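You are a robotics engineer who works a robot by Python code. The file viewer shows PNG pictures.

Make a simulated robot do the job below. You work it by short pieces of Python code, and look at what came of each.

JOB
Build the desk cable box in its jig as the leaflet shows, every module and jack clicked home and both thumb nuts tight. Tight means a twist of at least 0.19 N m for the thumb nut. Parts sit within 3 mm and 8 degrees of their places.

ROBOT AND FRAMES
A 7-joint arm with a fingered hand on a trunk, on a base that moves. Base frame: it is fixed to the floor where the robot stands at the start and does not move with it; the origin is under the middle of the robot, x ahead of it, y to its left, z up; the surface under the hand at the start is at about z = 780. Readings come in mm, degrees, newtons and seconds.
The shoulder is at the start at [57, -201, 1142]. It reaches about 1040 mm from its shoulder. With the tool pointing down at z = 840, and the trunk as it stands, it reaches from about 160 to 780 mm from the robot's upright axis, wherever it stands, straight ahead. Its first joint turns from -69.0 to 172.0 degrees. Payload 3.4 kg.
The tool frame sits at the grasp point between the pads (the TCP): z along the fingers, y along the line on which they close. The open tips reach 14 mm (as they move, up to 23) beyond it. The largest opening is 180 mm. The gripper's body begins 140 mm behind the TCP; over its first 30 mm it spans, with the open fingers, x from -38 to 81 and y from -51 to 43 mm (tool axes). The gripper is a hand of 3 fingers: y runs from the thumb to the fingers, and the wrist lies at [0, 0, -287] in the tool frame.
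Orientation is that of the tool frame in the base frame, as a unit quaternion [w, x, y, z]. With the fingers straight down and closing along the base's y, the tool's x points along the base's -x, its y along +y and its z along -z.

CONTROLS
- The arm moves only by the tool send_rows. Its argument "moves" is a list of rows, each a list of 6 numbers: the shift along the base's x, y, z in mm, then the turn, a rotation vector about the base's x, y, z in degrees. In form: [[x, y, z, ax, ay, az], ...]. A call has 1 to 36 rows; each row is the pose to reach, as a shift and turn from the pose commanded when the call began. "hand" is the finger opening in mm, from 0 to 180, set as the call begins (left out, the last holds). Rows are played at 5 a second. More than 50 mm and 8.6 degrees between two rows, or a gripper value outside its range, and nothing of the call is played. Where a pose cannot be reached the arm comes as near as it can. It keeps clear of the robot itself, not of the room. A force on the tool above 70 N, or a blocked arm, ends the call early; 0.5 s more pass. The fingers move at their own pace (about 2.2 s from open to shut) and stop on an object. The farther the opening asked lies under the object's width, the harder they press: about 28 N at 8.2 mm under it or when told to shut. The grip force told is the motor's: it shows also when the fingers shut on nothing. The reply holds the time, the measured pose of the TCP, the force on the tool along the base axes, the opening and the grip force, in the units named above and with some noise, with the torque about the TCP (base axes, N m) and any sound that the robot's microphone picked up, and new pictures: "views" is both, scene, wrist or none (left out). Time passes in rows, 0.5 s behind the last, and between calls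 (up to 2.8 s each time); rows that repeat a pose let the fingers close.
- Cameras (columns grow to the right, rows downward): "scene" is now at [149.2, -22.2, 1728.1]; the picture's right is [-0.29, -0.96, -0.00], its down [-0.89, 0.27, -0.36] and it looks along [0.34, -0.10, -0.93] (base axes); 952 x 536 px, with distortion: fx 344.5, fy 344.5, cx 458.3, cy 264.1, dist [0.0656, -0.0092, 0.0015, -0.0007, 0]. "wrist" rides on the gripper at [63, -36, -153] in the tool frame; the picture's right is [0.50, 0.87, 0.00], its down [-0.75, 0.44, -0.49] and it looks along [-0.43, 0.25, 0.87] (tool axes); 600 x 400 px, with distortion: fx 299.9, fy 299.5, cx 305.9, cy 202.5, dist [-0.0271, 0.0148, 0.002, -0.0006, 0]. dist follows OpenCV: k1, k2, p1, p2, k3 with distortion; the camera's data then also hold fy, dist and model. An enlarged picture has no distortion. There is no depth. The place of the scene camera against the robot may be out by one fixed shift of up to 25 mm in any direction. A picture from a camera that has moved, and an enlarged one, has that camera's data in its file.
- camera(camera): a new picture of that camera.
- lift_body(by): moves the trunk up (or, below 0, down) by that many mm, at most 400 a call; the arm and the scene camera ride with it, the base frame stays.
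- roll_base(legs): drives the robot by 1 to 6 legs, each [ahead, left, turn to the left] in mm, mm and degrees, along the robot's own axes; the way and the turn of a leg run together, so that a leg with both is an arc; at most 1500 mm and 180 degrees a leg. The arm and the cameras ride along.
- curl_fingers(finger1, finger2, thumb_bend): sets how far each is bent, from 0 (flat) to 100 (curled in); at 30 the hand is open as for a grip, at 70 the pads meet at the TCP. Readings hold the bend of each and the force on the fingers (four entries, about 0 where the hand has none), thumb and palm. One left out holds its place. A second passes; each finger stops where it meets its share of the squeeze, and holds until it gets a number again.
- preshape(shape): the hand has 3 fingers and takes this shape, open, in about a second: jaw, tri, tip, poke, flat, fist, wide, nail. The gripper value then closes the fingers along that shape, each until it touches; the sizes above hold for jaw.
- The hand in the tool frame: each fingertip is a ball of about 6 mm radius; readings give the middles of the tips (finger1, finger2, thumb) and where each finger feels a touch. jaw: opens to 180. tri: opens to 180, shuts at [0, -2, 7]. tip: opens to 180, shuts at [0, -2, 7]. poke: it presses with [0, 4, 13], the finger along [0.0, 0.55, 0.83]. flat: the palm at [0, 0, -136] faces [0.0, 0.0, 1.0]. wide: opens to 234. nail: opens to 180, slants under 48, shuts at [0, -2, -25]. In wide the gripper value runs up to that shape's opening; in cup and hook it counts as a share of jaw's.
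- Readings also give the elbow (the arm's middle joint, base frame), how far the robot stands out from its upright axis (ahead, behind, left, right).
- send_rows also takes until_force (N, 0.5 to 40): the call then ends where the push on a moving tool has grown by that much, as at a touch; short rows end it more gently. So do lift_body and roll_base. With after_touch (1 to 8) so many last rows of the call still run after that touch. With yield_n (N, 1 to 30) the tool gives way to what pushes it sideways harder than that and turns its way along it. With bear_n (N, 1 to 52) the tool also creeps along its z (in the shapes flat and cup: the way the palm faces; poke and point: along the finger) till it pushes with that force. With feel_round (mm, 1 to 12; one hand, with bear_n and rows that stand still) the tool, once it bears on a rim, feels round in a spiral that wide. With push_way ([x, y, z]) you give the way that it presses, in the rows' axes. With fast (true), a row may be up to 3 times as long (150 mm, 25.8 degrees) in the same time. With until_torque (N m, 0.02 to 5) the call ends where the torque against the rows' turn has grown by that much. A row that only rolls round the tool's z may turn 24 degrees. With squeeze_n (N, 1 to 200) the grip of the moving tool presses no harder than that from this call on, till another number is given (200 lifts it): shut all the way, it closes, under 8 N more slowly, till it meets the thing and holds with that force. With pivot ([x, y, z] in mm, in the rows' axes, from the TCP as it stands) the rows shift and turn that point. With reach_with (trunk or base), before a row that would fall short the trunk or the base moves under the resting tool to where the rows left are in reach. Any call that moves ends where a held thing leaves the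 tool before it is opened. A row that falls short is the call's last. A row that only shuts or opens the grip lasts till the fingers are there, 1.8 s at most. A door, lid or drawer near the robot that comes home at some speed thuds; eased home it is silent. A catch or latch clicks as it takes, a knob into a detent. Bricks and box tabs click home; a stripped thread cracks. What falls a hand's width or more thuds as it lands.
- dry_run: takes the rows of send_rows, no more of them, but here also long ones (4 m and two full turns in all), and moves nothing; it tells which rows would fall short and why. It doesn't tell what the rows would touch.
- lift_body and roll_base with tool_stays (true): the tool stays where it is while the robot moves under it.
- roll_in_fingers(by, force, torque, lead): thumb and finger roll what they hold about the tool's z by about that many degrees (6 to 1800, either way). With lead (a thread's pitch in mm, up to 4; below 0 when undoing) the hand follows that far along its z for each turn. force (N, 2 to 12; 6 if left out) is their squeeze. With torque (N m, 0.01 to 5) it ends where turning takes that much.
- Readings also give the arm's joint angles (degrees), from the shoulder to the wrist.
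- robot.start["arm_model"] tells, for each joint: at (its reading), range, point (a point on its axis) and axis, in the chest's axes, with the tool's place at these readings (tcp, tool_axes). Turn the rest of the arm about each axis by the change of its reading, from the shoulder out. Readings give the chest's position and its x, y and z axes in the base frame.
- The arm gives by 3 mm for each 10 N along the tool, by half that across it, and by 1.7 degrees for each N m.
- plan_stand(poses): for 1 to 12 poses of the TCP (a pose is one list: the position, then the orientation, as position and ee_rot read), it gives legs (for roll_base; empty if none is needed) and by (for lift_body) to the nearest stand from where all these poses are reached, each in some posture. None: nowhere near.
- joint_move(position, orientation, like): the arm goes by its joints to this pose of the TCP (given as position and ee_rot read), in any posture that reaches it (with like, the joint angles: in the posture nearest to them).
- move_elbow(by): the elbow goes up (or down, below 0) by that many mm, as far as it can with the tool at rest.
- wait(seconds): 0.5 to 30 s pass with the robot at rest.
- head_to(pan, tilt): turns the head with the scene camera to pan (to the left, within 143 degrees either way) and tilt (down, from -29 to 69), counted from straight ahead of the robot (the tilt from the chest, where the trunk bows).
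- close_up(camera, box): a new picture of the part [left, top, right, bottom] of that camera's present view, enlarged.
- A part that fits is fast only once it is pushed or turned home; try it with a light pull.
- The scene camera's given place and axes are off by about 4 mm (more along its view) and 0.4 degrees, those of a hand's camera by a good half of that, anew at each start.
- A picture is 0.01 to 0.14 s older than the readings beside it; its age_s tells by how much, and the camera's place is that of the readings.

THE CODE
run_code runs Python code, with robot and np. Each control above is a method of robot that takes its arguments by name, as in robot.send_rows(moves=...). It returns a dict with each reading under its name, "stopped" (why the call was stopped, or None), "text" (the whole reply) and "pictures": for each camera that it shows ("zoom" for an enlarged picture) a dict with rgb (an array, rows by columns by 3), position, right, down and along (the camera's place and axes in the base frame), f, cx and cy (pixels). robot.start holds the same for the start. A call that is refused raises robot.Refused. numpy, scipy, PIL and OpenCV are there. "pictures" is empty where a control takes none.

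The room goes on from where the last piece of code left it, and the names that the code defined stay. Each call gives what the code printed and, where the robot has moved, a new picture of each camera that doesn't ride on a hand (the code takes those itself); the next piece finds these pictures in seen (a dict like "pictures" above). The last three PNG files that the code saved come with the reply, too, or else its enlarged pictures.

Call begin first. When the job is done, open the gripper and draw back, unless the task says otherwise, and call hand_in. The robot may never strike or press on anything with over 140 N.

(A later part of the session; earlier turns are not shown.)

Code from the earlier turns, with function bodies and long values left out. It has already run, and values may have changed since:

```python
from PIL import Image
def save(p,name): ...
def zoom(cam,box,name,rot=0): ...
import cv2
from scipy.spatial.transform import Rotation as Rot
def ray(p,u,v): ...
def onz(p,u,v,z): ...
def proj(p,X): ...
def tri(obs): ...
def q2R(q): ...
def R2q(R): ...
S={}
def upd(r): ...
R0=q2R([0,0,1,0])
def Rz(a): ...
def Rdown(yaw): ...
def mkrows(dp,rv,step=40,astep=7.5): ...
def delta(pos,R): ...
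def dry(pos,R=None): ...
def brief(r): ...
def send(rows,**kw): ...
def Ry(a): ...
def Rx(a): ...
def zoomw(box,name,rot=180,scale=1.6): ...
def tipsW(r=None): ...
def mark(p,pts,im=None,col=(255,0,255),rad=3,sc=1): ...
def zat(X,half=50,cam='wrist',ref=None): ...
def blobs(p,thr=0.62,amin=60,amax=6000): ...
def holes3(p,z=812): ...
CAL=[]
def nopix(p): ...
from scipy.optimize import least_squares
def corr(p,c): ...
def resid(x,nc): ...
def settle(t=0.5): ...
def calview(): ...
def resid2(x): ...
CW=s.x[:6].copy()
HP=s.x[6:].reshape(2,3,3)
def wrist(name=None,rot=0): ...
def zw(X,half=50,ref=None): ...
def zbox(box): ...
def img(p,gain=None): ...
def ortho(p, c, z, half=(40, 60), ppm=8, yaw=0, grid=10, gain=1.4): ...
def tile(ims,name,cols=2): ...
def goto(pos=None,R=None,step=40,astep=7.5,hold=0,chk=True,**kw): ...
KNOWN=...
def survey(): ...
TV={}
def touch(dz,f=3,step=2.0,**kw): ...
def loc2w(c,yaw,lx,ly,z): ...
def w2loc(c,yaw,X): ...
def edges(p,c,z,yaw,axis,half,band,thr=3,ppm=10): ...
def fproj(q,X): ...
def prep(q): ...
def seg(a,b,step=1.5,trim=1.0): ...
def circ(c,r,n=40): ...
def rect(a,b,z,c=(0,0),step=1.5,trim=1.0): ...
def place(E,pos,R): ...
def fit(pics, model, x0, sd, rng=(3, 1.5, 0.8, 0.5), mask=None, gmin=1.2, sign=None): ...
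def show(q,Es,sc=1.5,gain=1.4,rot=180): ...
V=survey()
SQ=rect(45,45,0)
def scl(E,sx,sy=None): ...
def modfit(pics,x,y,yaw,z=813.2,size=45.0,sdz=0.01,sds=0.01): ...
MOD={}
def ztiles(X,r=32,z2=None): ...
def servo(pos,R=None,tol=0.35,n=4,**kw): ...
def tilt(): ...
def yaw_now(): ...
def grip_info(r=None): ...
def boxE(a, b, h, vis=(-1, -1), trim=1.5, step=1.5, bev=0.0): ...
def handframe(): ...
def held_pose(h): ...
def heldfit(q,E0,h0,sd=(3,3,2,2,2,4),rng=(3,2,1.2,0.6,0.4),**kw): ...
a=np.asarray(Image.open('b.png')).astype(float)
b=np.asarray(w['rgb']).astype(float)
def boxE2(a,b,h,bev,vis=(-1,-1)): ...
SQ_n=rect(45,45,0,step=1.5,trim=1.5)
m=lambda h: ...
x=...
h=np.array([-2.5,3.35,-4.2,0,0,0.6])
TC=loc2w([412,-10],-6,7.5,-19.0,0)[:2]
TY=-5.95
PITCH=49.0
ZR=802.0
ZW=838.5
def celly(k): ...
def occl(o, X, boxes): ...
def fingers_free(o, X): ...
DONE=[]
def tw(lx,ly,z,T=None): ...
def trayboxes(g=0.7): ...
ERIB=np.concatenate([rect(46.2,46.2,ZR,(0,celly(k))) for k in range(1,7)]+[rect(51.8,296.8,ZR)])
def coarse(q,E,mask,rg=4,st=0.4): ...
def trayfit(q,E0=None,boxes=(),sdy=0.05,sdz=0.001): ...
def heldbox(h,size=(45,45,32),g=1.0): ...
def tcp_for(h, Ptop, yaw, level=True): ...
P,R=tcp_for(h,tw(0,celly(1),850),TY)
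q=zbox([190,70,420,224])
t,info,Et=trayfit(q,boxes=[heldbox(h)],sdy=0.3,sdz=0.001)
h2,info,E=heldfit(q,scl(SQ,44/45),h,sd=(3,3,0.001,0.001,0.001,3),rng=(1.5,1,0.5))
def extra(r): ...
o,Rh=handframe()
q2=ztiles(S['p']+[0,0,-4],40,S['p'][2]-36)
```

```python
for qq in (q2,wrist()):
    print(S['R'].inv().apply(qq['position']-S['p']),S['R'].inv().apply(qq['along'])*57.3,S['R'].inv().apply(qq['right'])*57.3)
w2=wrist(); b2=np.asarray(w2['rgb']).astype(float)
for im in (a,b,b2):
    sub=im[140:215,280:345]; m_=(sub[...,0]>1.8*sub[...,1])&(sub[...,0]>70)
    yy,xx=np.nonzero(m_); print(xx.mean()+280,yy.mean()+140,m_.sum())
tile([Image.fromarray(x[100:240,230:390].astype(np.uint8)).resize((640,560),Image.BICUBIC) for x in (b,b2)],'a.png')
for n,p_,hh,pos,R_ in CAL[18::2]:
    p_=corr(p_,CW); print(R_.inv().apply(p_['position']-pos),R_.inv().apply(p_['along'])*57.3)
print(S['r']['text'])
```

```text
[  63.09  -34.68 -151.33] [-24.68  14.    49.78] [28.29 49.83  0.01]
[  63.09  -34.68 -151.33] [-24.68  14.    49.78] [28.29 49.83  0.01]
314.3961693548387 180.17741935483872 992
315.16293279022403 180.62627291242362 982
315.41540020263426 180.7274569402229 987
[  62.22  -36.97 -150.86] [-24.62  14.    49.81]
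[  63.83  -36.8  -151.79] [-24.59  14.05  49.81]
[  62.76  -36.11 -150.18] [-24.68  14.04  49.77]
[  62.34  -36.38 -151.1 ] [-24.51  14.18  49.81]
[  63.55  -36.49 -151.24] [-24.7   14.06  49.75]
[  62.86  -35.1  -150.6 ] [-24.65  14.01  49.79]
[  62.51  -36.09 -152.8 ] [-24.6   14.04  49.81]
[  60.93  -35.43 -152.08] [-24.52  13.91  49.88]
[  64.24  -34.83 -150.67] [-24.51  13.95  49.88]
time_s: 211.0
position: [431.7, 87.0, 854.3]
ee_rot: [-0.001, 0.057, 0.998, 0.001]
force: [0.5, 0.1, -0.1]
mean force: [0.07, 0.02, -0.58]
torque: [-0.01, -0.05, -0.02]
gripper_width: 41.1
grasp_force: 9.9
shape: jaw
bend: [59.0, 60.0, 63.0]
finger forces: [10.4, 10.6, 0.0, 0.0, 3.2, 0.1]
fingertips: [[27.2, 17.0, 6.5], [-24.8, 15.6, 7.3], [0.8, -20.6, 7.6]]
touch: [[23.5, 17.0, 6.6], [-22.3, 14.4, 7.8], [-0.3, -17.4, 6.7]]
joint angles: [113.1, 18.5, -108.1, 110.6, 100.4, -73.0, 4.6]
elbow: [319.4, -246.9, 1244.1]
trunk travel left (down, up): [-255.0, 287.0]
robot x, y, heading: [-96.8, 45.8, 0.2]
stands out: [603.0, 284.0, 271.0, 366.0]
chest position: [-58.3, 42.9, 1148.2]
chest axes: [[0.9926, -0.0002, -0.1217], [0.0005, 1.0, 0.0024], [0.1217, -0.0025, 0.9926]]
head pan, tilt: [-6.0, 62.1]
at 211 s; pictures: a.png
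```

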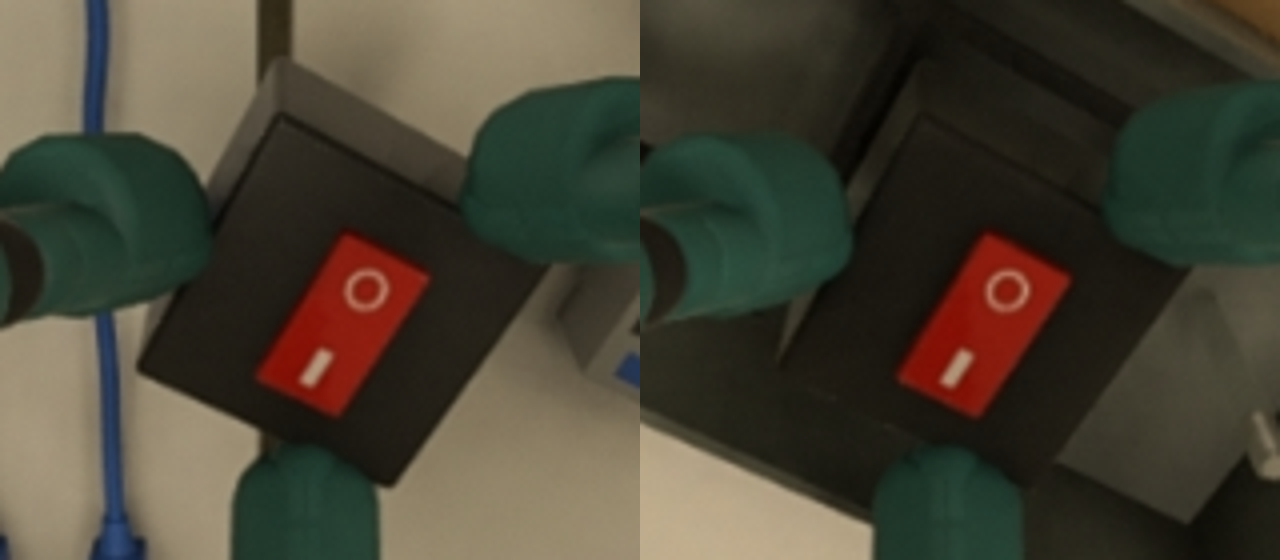

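```python
def camM(p):
    M=np.stack([p['right'],p['down'],p['along']],1); U,_,Vt=np.linalg.svd(M); return U@Vt
T0=np.mean([R_.inv().apply(p_['position']-pos) for n,p_,hh,pos,R_ in CAL],0)
RC0=Rot.from_matrix([R_.inv().as_matrix()@camM(p_) for n,p_,hh,pos,R_ in CAL]).mean()
print(T0,np.std([R_.inv().apply(p_['position']-pos) for n,p_,hh,pos,R_ in CAL],0),np.std([(Rot.from_matrix(R_.inv().as_matrix()@camM(p_))*RC0.inv()).as_rotvec(degrees=True) for n,p_,hh,pos,R_ in CAL],0))
def blend(p,pos,R,wp,wr):
    q=dict(p); Rc=Rot.from_matrix(camM(p)); Rt=R*RC0
    Rb=Rot.from_rotvec(wr*(Rt*Rc.inv()).as_rotvec())*Rc
    Rtool=Rb*RC0.inv()
    q['position']=(1-wp)*np.array(p['position'])+wp*(pos+Rtool.apply(T0))
    q['right'],q['down'],q['along']=Rb.as_matrix().T
    return q
def residb(x,wp,wr,data):
    P=x[6:].reshape(2,3,3); out=[]
    for n,p,h_,pos,R in data:
        q=corr(blend(p,pos,R,wp,wr),x[:6]); X=P[0 if n=='A' else 1]
        out.append(((fproj(q,X)-np.array(h_)[:,:2])*np.linalg.norm(X[0]-q['position'])/p['f']).ravel())
    return np.concatenate(out)
for wp in (0,0.5,0.8,1):
  for wr in (0,0.5,1):
    s=least_squares(residb,np.r_[CW,HP.ravel()],args=(wp,wr,CAL))
    e=s.fun; print(wp,wr,s.x[:6],round(np.sqrt(np.mean(e**2)),3),round(np.sqrt(np.mean(e[18*6:]**2)),3),s.x[[8,17]])
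```

```text
[  63.32  -36.63 -153.87] [0.91 0.67 0.71] [0.09 0.1  0.07]
0 0 [ 0.54 -0.52  2.72 -0.13 -0.15  0.4 ] 0.691 0.638 [813.51 812.95]
0 0.5 [ 0.05 -0.22  2.75 -0.06 -0.06  0.37] 0.624 0.617 [813.37 812.92]
0 1 [-0.43  0.09  2.75  0.01  0.03  0.33] 0.68 0.706 [813.27 812.92]
0.5 0 [ 1.76  0.3   3.75  0.04 -0.31  0.24] 0.443 0.344 [813.08 812.9 ]
0.5 0.5 [ 1.38  0.55  3.78  0.1  -0.24  0.21] 0.407 0.313 [812.96 812.88]
0.5 1 [ 1.01  0.8   3.8   0.16 -0.18  0.19] 0.479 0.404 [812.88 812.88]
0.8 0 [ 2.48  0.79  4.37  0.15 -0.41  0.15] 0.419 0.308 [812.83 812.89]
0.8 0.5 [ 2.18  1.01  4.41  0.2  -0.35  0.12] 0.41 0.28 [812.73 812.86]
0.8 1 [ 1.87  1.23  4.43  0.25 -0.3   0.1 ] 0.474 0.348 [812.65 812.86]
1 0 [ 2.96  1.11  4.78  0.21 -0.48  0.08] 0.473 0.376 [812.67 812.88]
1 0.5 [ 2.7   1.31  4.82  0.26 -0.43  0.06] 0.476 0.358 [812.57 812.86]
1 1 [ 2.44  1.52  4.86  0.3  -0.38  0.04] 0.526 0.399 [812.5  812.86]
at 211 s; pictures: none, as the robot has not moved
```

```python
WP,WR=0.7,0.4
def rb(x): return np.r_[residb(x,WP,WR,CAL[:18])/0.8,residb(x,WP,WR,CAL[18:])/0.45,x[:2]/2,x[2]/3.5,x[3:6]/0.25,(x[[8,17]]-813.2)/0.4]
s=least_squares(rb,np.r_[CW,HP.ravel()]); CW2=s.x[:6].copy(); print(CW2,s.x[[8,17]])
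def fixw(p):
    b_=blend(p,S['p'],S['R'],WP,WR)
    tR=Rot.from_matrix(camM(b_))*RC0.inv(); tp=b_['position']-tR.apply(T0)
    q=corr(b_,CW2); q['tp']=tp; q['tR']=tR; S['bp']=tp; S['bR']=tR
    return q
def wrist(name=None,rot=0):
    p=fixw(robot.camera(camera='wrist')['pictures']['wrist'])
    if name: img(p,1.3).rotate(rot,expand=True).save(name)
    return p
def zbox(box): return fixw(robot.close_up(camera='wrist',box=[int(round(b)) for b in box])['pictures']['zoom'])
def zw(X,half=50,ref=None): return fixw(zat(X,half,'wrist',ref or wrist()))
def handframe(): return S['bp'].copy(),S['bR']*R0.inv()
q2=ztiles(S['p']+[0,0,-4],40,S['p'][2]-36)
print('mount',S['bR'].inv().apply(q2['position']-S['bp']))
def heldfit(q,E0,h0,sd=(3,3,2,2,2,4),rng=(2,1.2,0.6,0.4),crs=0):
    m=lambda h: place(E0,*held_pose(h)); h0=np.array(h0,float)
    mask=lambda q,X: np.ones(len(X),bool)
    if crs:
        d=coarse(q,m(h0),mask,crs,0.5); h0[:2]+=handframe()[1].inv().apply([d[0],d[1],0])[:2]
    h,info=fit(q,m,h0,sd,rng); return h,info,m(h)
h2,info,E=heldfit(q2,scl(SQ,44/45),[-2,5,-4.2,0,0,0],sd=(3,3,0.001,0.001,0.001,3),rng=(1,0.6,0.4),crs=4); print(h2,info)
o,Rh=handframe()
ortho(q2,o,o[2]-4.2,(40,35),11,yaw=yaw_now(),grid=5,gain=1.8).save('b.png')
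q=zbox([190,70,420,224])
t,info,Et=trayfit(q,boxes=[heldbox(h2)],sdy=0.3,sdz=0.001); print(t,TC,info)
t_,info,_=trayfit(q,boxes=[heldbox(h2)],sdy=0.3,sdz=3); print(t_,TC,info)
show(q,[Et,E],2).save('a.png')
```

```text
[ 1.58  0.38  4.25  0.09 -0.26  0.17] [813.09 813.05]
mount [  62.01  -34.05 -150.35]
[-2.03  5.52 -4.2  -0.    0.    0.42] {'n': 80, 'inl': 75, 'med': 0.073}
[418.25 -28.43  -5.52   0.  ] [417.47 -29.68] {'n': 175, 'inl': 163, 'med': 0.074}
[418.21 -28.36  -5.49   0.53] [417.47 -29.68] {'n': 172, 'inl': 161, 'med': 0.066}
at 211 s; pictures: b.png, a.png
```

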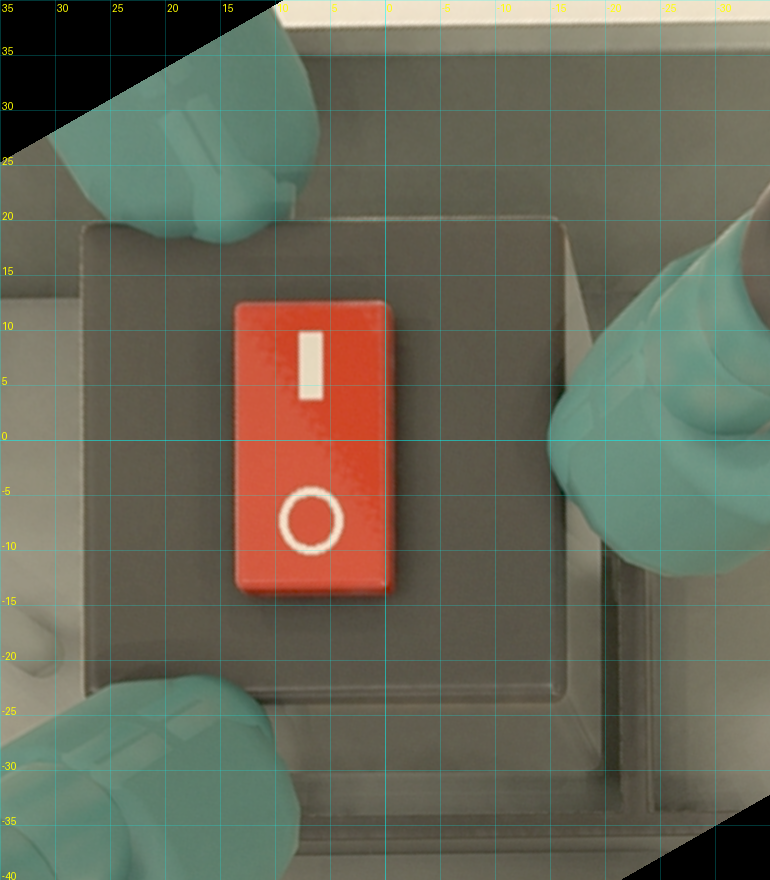

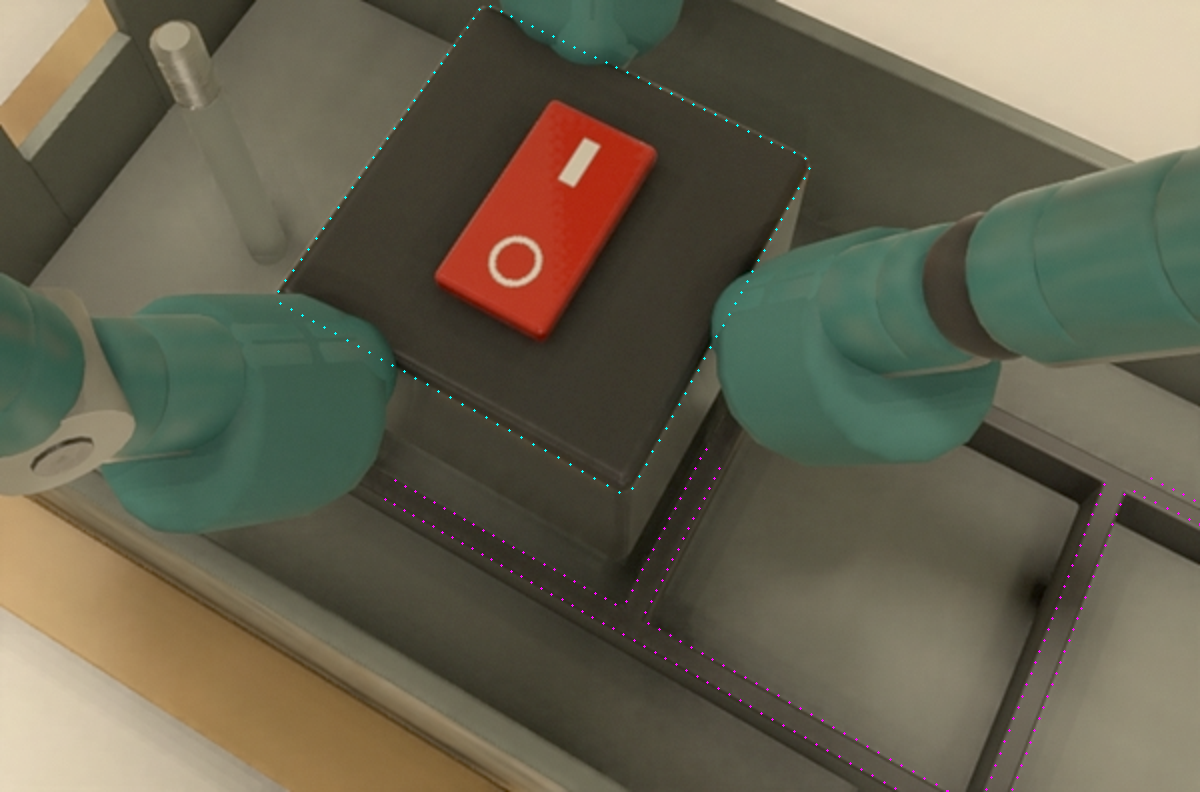

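```python
h=np.array([-1.85,5.6,-4.2,0,0,0.42])
def rel(dp,rv=(0,0,0),step=3,**kw):
    rows=mkrows(np.array(dp,float),np.array(rv,float),step,3)
    r=send(rows,**kw); extra(r); return r
def wrapa(a): return (a+180)%360-180
def cell_err(h,k,name=None):
    settle(0.6); q=zbox([190,70,420,224])
    t,info,Et=trayfit(q,boxes=[heldbox(h)],sdy=0.2)
    c,R=held_pose(h); bot=c+R.apply([0,0,-32]); tgt=tw(0,celly(k),0,t)
    ex=R.apply([1,0,0]); ya=np.degrees(np.arctan2(ex[1],ex[0])); dy=(t[2]-ya+90)%180-90
    ez=R.apply([0,0,1]); tl=np.degrees(np.cross(ez,[0,0,1]))
    print('err',(tgt-bot)[:2],'dyaw %.2f'%dy,'tilt',tl[:2],'zbot %.1f'%bot[2],'tray',t[:3],info)
    if name: show(q,[Et,place(boxE(45,45,32,vis=(-1,-1) if abs(wrapa(h[5]))<90 else (1,1)),c,R)],2).save(name)
    return (tgt-bot)[:2],dy,tl,bot[2]
def align(h,k,zb,tol=0.2,n=4,name=None):
    for i in range(n):
        e,dy,tl,z=cell_err(h,k,name)
        if np.linalg.norm(e)<tol and abs(dy)<0.3 and abs(z-zb)<0.6: return True
        c,R=held_pose(h); piv=c+R.apply([0,0,-32])-S['bp']
        r=rel([e[0],e[1],zb-z if abs(z-zb)>0.5 else 0],[0,0,dy if abs(dy)>0.15 else 0],pivot=list(map(float,piv)),until_force=3)
        if r['stopped']: return False
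    cell_err(h,k,name)
align(h,1,810); align(h,1,805,name='a.png'); print(grip_info())
```

```text
err [-0.51  0.32] dyaw 0.65 tilt [-0.12 -0.04] zbot 818.1 tray [418.28 -28.44  -5.49] {'n': 166, 'inl': 157, 'med': 0.079}
err [-0.43 -0.3 ] dyaw 0.09 tilt [-0.12 -0.11] zbot 812.1 tray [418.88 -28.64  -5.6 ] {'n': 168, 'inl': 154, 'med': 0.08}
err [-1.5  -0.42] dyaw -0.26 tilt [-0.1  -0.13] zbot 809.9 tray [415.48 -27.45  -5.91] {'n': 162, 'inl': 134, 'med': 0.092}
err [1.37 0.11] dyaw 0.11 tilt [-0.12 -0.08] zbot 809.2 tray [419.09 -28.38  -5.52] {'n': 138, 'inl': 134, 'med': 0.045}
err [-1.58  0.16] dyaw -0.38 tilt [-0.15 -0.05] zbot 810.7 tray [416.16 -28.33  -6.01] {'n': 152, 'inl': 114, 'med': 0.12}
err [-1.53  0.14] dyaw -0.31 tilt [-0.15 -0.05] zbot 810.7 tray [416.3  -28.36  -5.94] {'n': 162, 'inl': 134, 'med': 0.095}
err [ 0.14 -0.38] dyaw -0.39 tilt [-0.16 -0.07] zbot 804.4 tray [415.3  -28.01  -6.  ] {'n': 129, 'inl': 123, 'med': 0.099}
err [0.11 1.54] dyaw 0.10 tilt [-0.17 -0.2 ] zbot 803.5 tray [416.51 -27.9   -6.01] {'n': 124, 'inl': 113, 'med': 0.087}
err [ 1.99 -1.01] dyaw 0.57 tilt [-0.18 -0.21] zbot 807.4 tray [418.37 -29.04  -5.55] {'n': 144, 'inl': 133, 'med': 0.055}
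err [-2.04  0.31] dyaw -0.18 tilt [-0.25 -0.26] zbot 804.4 tray [416.09 -28.98  -5.77] {'n': 137, 'inl': 113, 'med': 0.053}
w=41.1 g=9.9 ff=[10.3, 10.7, 0.1, 0.0] tips=[[27.2, 17.0, 6.5], [-24.8, 15.6, 7.3], [0.8, -20.6, 7.6]] touch=[[24.5, 16.9, 6.5], [-20.9, 15.2, 7.9], [0.2, -15.9, 6.7]] F=[-0.02, -0.13, -0.52]
at 223 s; pictures: scene, a.png
```

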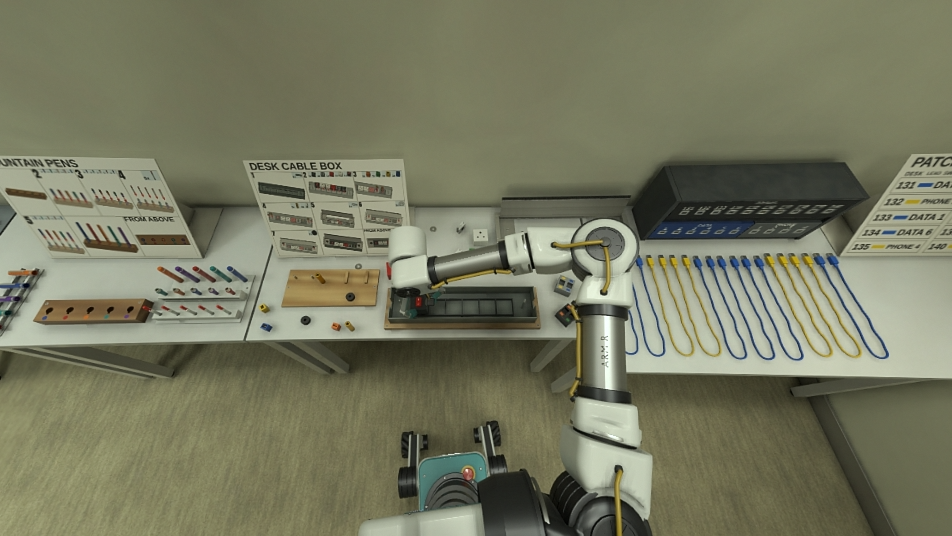

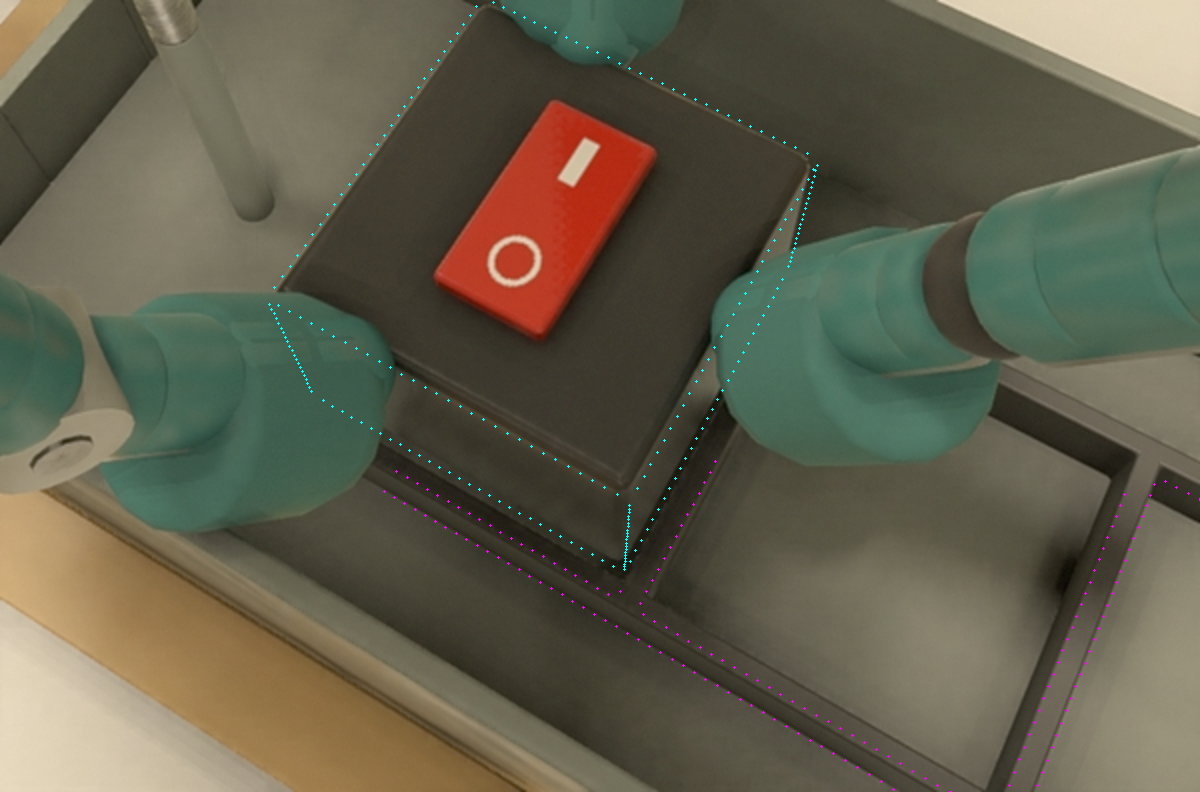

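```python
G=dict(pitch=49.0,inner=46.2,rib=2.8,zr=802.0,zf=790.0,wi=45.2,wo=47.9,zw=838.5,le=205.0)
def traymodel(G):
    cy=lambda k:(3.5-k)*G['pitch']; a=G['inner']; ox=a+2*G['rib']; oy=5*G['pitch']+ox
    U=rect(46,46,0,step=2); O=rect(52,297,0,step=2); L=[]
    for z in (G['zr'],G['zf']):
        for k in range(1,7): L.append(scl(U,a/46)+[0,cy(k),z,0,0,0])
        L.append(scl(O,ox/52,oy/297)+[0,0,z,0,0,0])
    for sx in(-1,1):
        for w_,z in ((G['wi'],G['zw']),(G['wo'],G['zw']),(G['wi'],G['zf'])): L.append(seg([sx*w_,-195,z],[sx*w_,195,z],3))
    return np.concatenate(L)
ETR=traymodel(G)
def trayboxes(g=0.6,T=None):
    T=T if T is not None else (TC[0],TC[1],TY,0); R=Rz(T[2]); dz=T[3]; e=0.15
    B=[(tw(sx*(G['wi']+G['wo'])/2,0,(G['zw']+785)/2+dz,T),R,((G['wo']-G['wi'])/2-e,205,(G['zw']-785)/2-e)) for sx in(-1,1)]
    zc=(G['zr']+G['zf'])/2+dz; hz=(G['zr']-G['zf'])/2-e
    B+=[(tw(sx*(G['inner']+G['rib'])/2,0,zc,T),R,(G['rib']/2-e,148,hz)) for sx in(-1,1)]
    B+=[(tw(0,(k-3)*G['pitch'],zc,T),R,(25,G['rib']/2-e,hz)) for k in range(7)]
    B+=[(tw(0,celly(k),806+dz,T),R,(22.5+g,22.5+g,16+g)) for k in DONE]
    return B
def trayfit(q,E0=None,boxes=(),sdy=0.1,sdz=0.5,crs=2.4):
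    E0=ETR if E0 is None else E0; q1=q if not isinstance(q,list) else q[0]
    t0=np.array([TC[0],TC[1],TY,0.]); m=lambda t,E: place(E,[t[0],t[1],t[3]],Rz(t[2]))
    X=m(t0,E0)[:,:3]; o=q1['position']
    Ev=E0[occl(o,X,trayboxes()+list(boxes))&fingers_free(o,X)]
    if crs: t0[:2]+=coarse(q1,m(t0,Ev),lambda q,X:np.ones(len(X),bool),crs,0.3)
    t,info=fit(q,lambda t:m(t,Ev),t0,[2,2,sdy,sdz],(0.9,0.6,0.4),gmin=0.9)
    return t,info,m(t,Ev)
TC=np.array([418.2,-28.4]); TY=-5.6
settle(); q=zbox([140,20,460,234])
t,info,Et=trayfit(q,boxes=[heldbox(h,g=2.5)],sdy=0.5,sdz=3); print(t,info)
show(q,[Et],2,1.7).save('a.png')
keys=['inner','rib','zr','zf','wi','wo','zw']
for y in TV:
    v=TV[y]; t0=np.array([417.5,-29.5,-5.9,0]); X=place(ETR,[t0[0],t0[1],0],Rz(t0[2]))[:,:3]; vis=occl(v[0]['position'],X,trayboxes(T=t0))
    t0[:2]+=coarse(v[5],place(ETR[vis],[t0[0],t0[1],0],Rz(t0[2])),lambda q,X:np.ones(len(X),bool),3,0.3)
    def m(x):
        g=dict(G); g.update(zip(keys,x[3:])); return place(traymodel(g)[vis],[x[0],x[1],0],Rz(x[2]))
    x,info=fit(v[1:],m,np.r_[t0[:3],[G[k] for k in keys]],[2,2,1,1,1,3,3,1,1,3],(1.2,0.8,0.5,0.4)); print(x,info)
```

```text
[418.42 -29.27  -5.75  -0.83] {'n': 386, 'inl': 345, 'med': 0.072}
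[417.99 -27.64  -5.89  46.07   2.87 802.59 790.89  45.2   47.98 839.22] {'n': 1405, 'inl': 1358, 'med': 0.034}
[417.45 -30.43  -5.94  46.04   2.85 802.19 790.45  45.19  47.98 838.66] {'n': 1837, 'inl': 1791, 'med': 0.038}
[418.4  -27.02  -5.97  46.34   2.87 799.95 788.16  45.53  48.39 836.57] {'n': 897, 'inl': 866, 'med': 0.042}
at 224 s; pictures: scene, a.png
```

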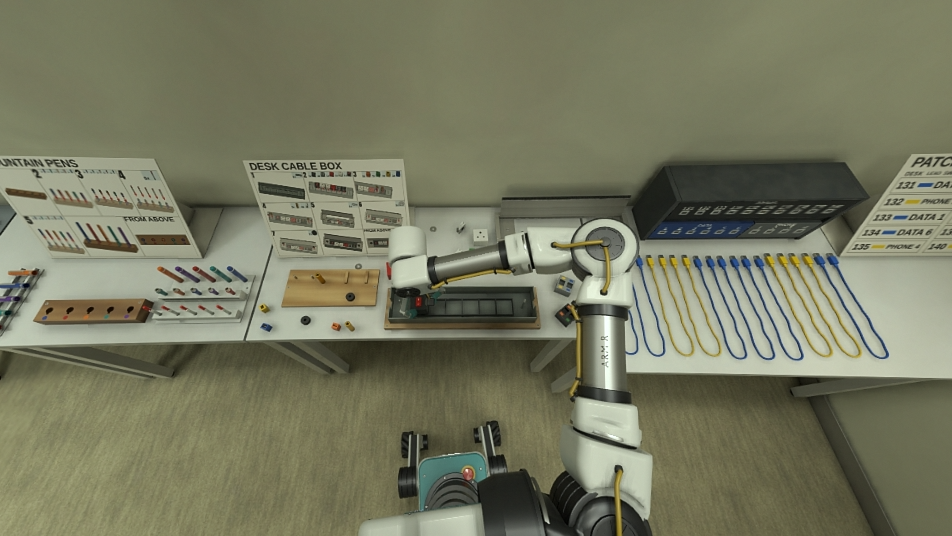

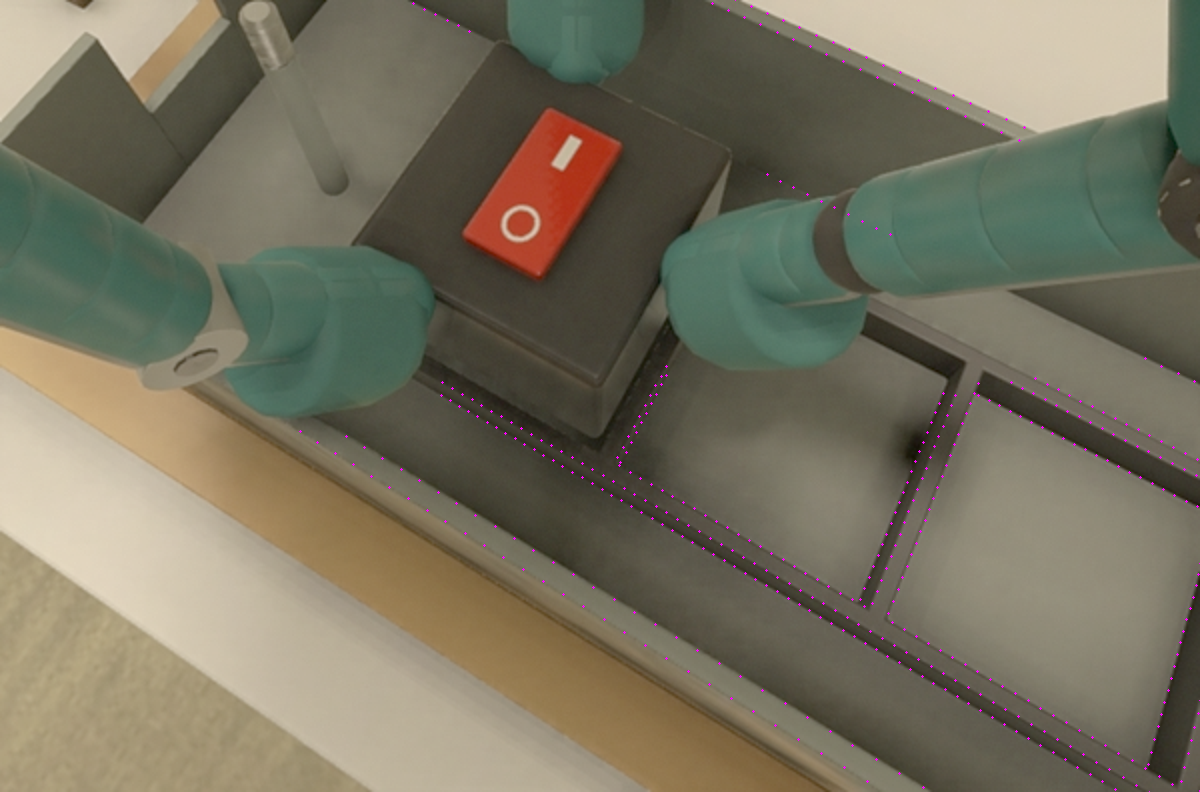

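```python
G.update(inner=46.05,rib=2.9,zr=802.0,zf=790.25,wi=45.2,wo=48.0,zw=838.5); ETR=traymodel(G)
rel([0,0,40],step=10)
obs=[]
for ly,z in ((122,880),(122,960),(40,880),(-40,880),(-110,880),(-110,960),(0,960),(60,870),(122,870)):
    P,R=tcp_for(h,tw(0,ly,z),TY); goto(P,R,step=30); settle(0.8)
    q=zbox([140,20,460,234]); t,info,Et=trayfit(q,boxes=[heldbox(h,g=2.5)],sdy=0.5,sdz=3)
    k=int(np.clip(round(3.5-(ly-30)/49),1,6)); ref=tw(0,celly(k),802+t[3],t)
    obs.append((q['position'],ref,celly(k),t[2])); print(t,info)
def rs(x):
    return np.concatenate([o+(ref-o)*x[4]-loc2w(x[:2],x[2],0,ly*x[4],x[3]) for o,ref,ly,ya in obs])
s=least_squares(rs,[418,-29,-5.8,802,1]); print(s.x.tolist(),s.fun.reshape(-1,3).std(0),np.sqrt(np.diag(np.linalg.inv(s.jac.T@s.jac)))[4]*s.fun.std()*100)
```

```text
[418.71 -28.57  -5.76  -0.75] {'n': 546, 'inl': 490, 'med': 0.075}
[418.17 -29.61  -5.8   -1.83] {'n': 825, 'inl': 741, 'med': 0.131}
[418.56 -28.4   -5.8   -1.23] {'n': 691, 'inl': 607, 'med': 0.078}
[418.74 -27.76  -5.78  -0.75] {'n': 739, 'inl': 641, 'med': 0.104}
[417.89 -28.95  -5.77  -1.86] {'n': 458, 'inl': 422, 'med': 0.095}
[419.1  -28.34  -5.77  -2.  ] {'n': 765, 'inl': 622, 'med': 0.121}
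[418.33 -28.32  -5.72  -1.22] {'n': 967, 'inl': 814, 'med': 0.102}
[417.96 -29.05  -5.7   -0.64] {'n': 626, 'inl': 538, 'med': 0.085}
[418.83 -28.62  -5.73  -1.09] {'n': 543, 'inl': 489, 'med': 0.063}
[418.27562717264976, -28.65588170775518, -5.769730128675704, 801.5550723890069, 0.9968301824522972] [0.39 0.46 0.42] 0.14626627889127858
at 244 s; pictures: scene, 498_zoom.png, 502_zoom.png, 506_zoom.png
```

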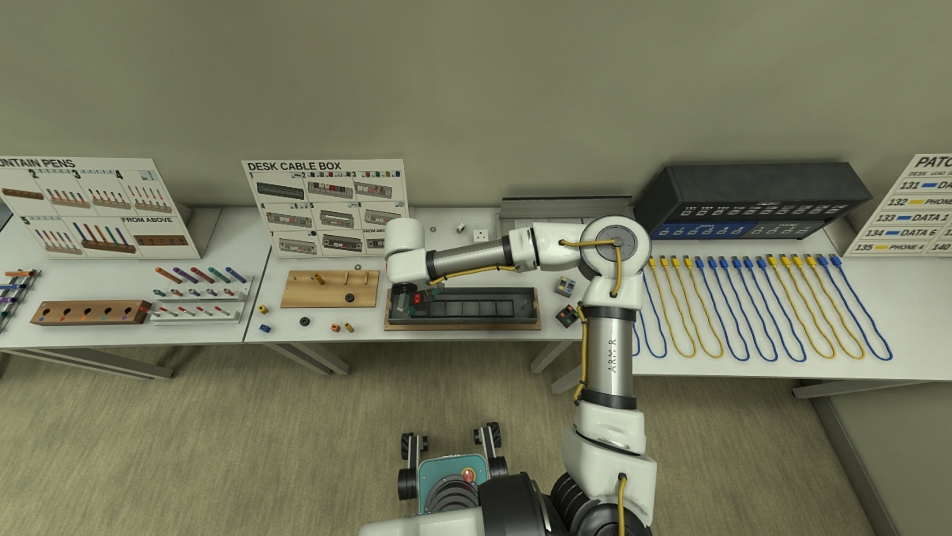

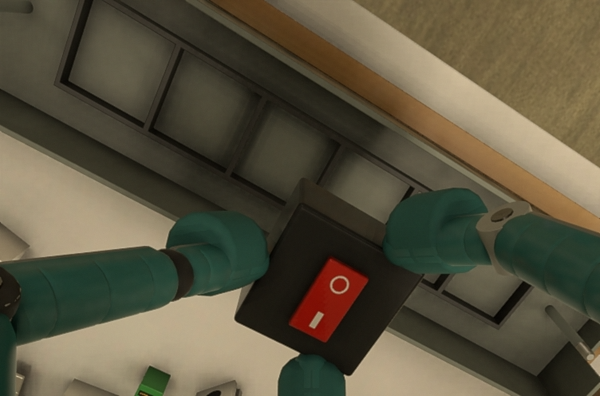

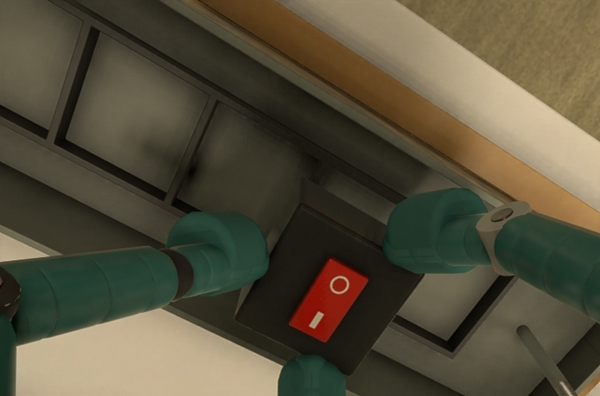

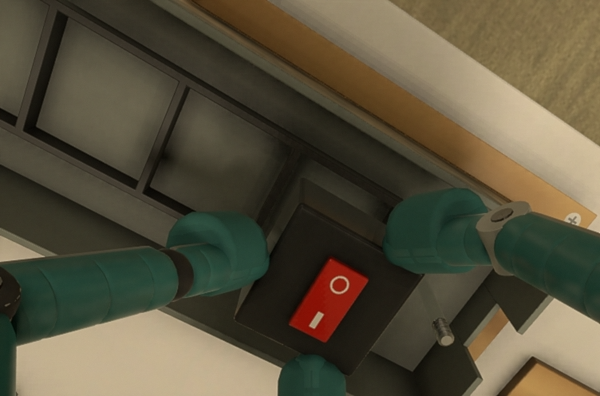

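```python
TC=np.array([418.35,-28.65]); TY=-5.77
G.update(zr=801.1,zf=789.3,zw=837.6); ETR=traymodel(G)
def cell_err(h,k,name=None):
    settle(0.7); q=zbox([150,30,450,230])
    t,info,Et=trayfit(q,boxes=[heldbox(h,g=2)],sdy=0.3,sdz=2)
    c,R=held_pose(h); bot=c+R.apply([0,0,-32]); tgt=tw(0,celly(k),0,t)
    ex=R.apply([1,0,0]); ya=np.degrees(np.arctan2(ex[1],ex[0])); dy=(t[2]-ya+90)%180-90
    ez=R.apply([0,0,1]); tl=np.degrees(np.cross(ez,[0,0,1])); gap=bot[2]-G['zr']-t[3]
    print('err',(tgt-bot)[:2],'dyaw %.2f'%dy,'tilt',tl[:2],'gap %.1f'%gap,'tray',t,info['inl'],info['n'])
    if name: show(q,[Et,place(boxE(45,45,32,vis=(-1,-1) if abs(wrapa(h[5]))<90 else (1,1)),c,R)],2,1.6).save(name)
    return (tgt-bot)[:2],dy,tl,gap
def align(h,k,gap,tol=0.2,n=4,name=None):
    for i in range(n):
        e,dy,tl,z=cell_err(h,k,name)
        if np.linalg.norm(e)<tol and abs(dy)<0.25 and abs(z-gap)<0.7: return True
        c,R=held_pose(h); piv=c+R.apply([0,0,-32])-S['bp']
        r=rel([e[0],e[1],gap-z if abs(z-gap)>0.6 else 0],[tl[0]*(abs(tl[0])>0.3),tl[1]*(abs(tl[1])>0.3),dy if abs(dy)>0.12 else 0],pivot=list(map(float,piv)),until_force=3)
        if r['stopped']: return False
    cell_err(h,k,name)
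align(h,1,12,tol=0.5); align(h,1,3,name='a.png'); print(grip_info())
```

```text
err [ 1.33 -0.02] dyaw -0.12 tilt [-0.02 -0.04] gap 36.9 tray [418.85 -28.6   -5.73  -0.24] 457 501
err [-1.12  0.01] dyaw -0.10 tilt [-0.03 -0.02] gap 12.0 tray [418.88 -28.74  -5.73  -0.27] 376 398
err [-0.13  0.68] dyaw -0.11 tilt [-0.01 -0.06] gap 11.9 tray [419.05 -28.13  -5.71   0.02] 376 391
err [-0.39 -0.54] dyaw -0.09 tilt [-0.03  0.  ] gap 12.7 tray [418.55 -28.63  -5.65  -1.08] 368 390
err [0.77 0.11] dyaw -0.13 tilt [-0.02 -0.02] gap 11.6 tray [418.69 -28.3   -5.73  -0.95] 360 373
err [0.73 0.12] dyaw -0.13 tilt [-0.02 -0.01] gap 11.7 tray [418.68 -28.3   -5.73  -1.03] 367 381
err [-0.24  0.3 ] dyaw 0.37 tilt [-0.1  -0.08] gap 2.9 tray [419.27 -28.68  -5.76   0.24] 327 345
err [-0.28 -0.11] dyaw -0.12 tilt [-0.13 -0.12] gap 2.7 tray [419.51 -28.81  -5.68   0.41] 330 342
err [ 0.62 -0.44] dyaw -0.11 tilt [-0.11 -0.1 ] gap 2.5 tray [419.03 -28.59  -5.66  -0.06] 315 331
err [-0.45 -0.59] dyaw -0.14 tilt [-0.14 -0.07] gap 3.4 tray [418.42 -29.02  -5.71  -0.04] 307 326
w=40.9 g=9.9 ff=[10.2, 10.5, 0.0, 0.0] tips=[[27.2, 17.0, 6.5], [-24.8, 15.6, 7.3], [0.8, -20.6, 7.6]] touch=[[23.6, 17.2, 5.9], [-21.5, 15.4, 7.0], [-0.2, -16.6, 7.1]] F=[-0.12, 0.13, -0.23]
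at 257 s; pictures: scene, a.png
```

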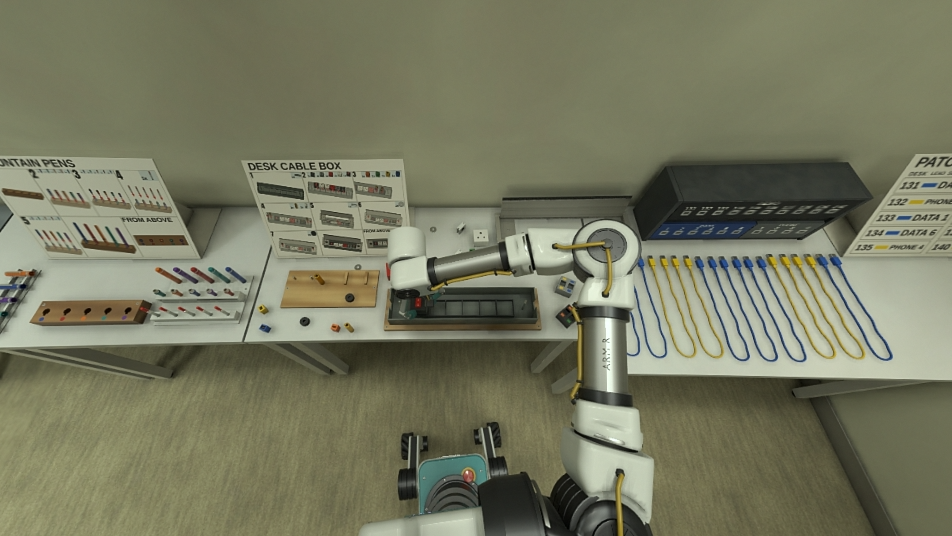

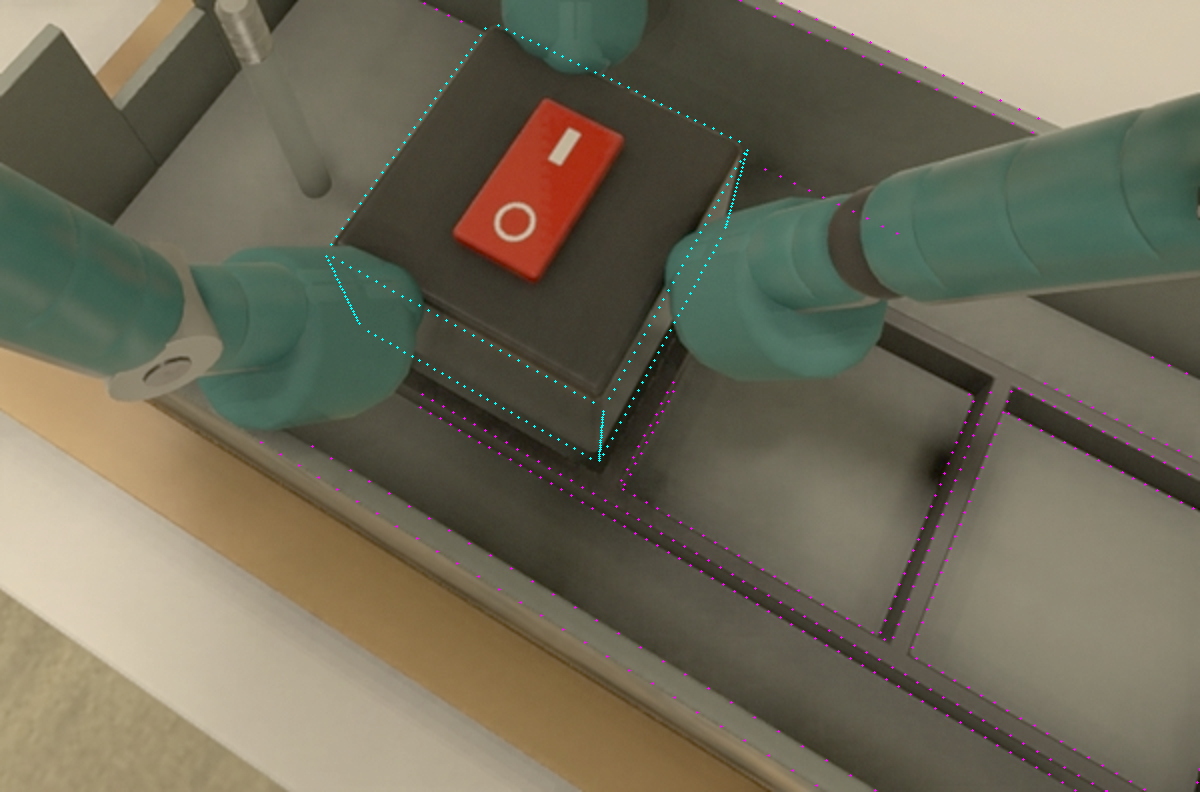

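```python
rows=[[-0.4,-0.25,-i*0.8,0,0,0] for i in range(1,13)]
r=send(rows,until_force=2.5); extra(r); print(brief(r))
cell_err(h,1,'a.png'); print(grip_info(),S['r']['torque'])
```

```text
! stopped in row 10: the force on the tool changed by as much as was asked; the commanded pose now lies on the row's line, as far along as the tool got
t=259.7 pos=[431.3  87.5 834.8] F=[-0.2, -0.8, 0.8] T=[0.0, -0.02, 0.0] w=41.1 g=9.8 stop=stopped in row 10: the force on the tool changed by as much as was asked; the commanded pose now lies on the row's line, as far along as the tool got
err [0.79 0.08] dyaw -0.15 tilt [-0.19 -0.12] gap -1.9 tray [418.36 -28.04  -5.77  -0.44] 308 323
w=41.1 g=10.1 ff=[10.4, 10.7, 0.0, 0.0] tips=[[27.2, 17.0, 6.5], [-24.8, 15.6, 7.3], [0.8, -20.6, 7.6]] touch=[[24.1, 16.6, 7.5], [-20.9, 14.8, 6.3], [-0.2, -16.2, 7.0]] F=[0.02, 0.12, 0.28] [0.0, 0.0, 0.0]
at 260 s; pictures: scene, a.png
```

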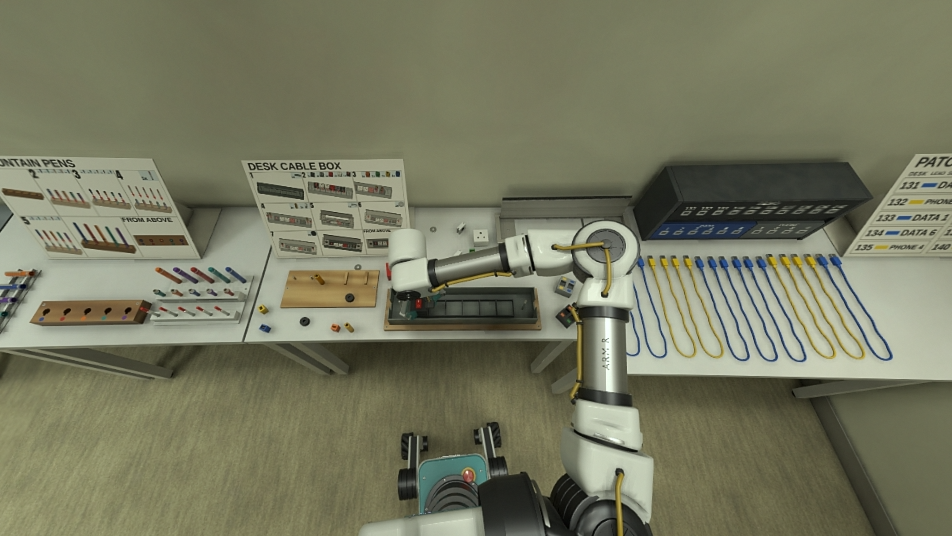

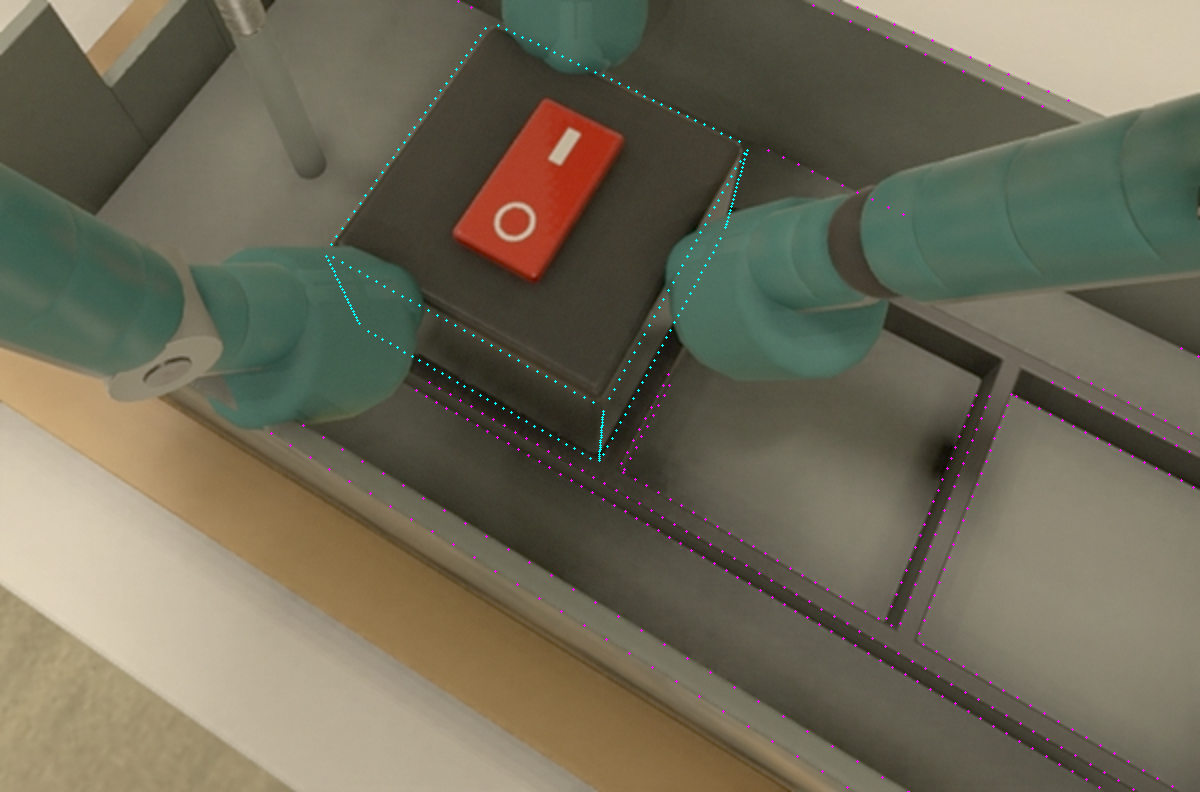

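```python
for n,vis in (('grey',(-1,1)),('black',(-1,1))):
    p=MOD[n]; c=w2loc(p[:2],p[2],V[0]['position']); print(n,c,V[0]['position'])
    vis=(int(np.sign(c[0])),int(np.sign(c[1])))
    def m(x):
        E=boxE(45,45,32,vis).copy(); E[:,2]*=x[4]/32; return place(E,[x[0],x[1],x[3]],Rz(x[2]))
    x,info=fit(V[1:],m,[p[0],p[1],p[2],813.2,31],[2,2,2,2,3],(1.2,0.8,0.5)); print(x,info)
q=zbox([255,90,355,157]); img(q,2.0).resize((1200,792),Image.BICUBIC).rotate(180).save('a.png')
```

```text
grey [-72.66 114.31] [ 318.37 -341.92 1080.9 ]
[ 454.33 -339.39   58.78  812.15   32.02] {'n': 256, 'inl': 254, 'med': 0.026}
black [-47.8    8.23] [ 318.37 -341.92 1080.9 ]
[ 363.34 -323.48   32.11  812.74   30.52] {'n': 153, 'inl': 149, 'med': 0.019}
at 260 s; pictures: a.png
```

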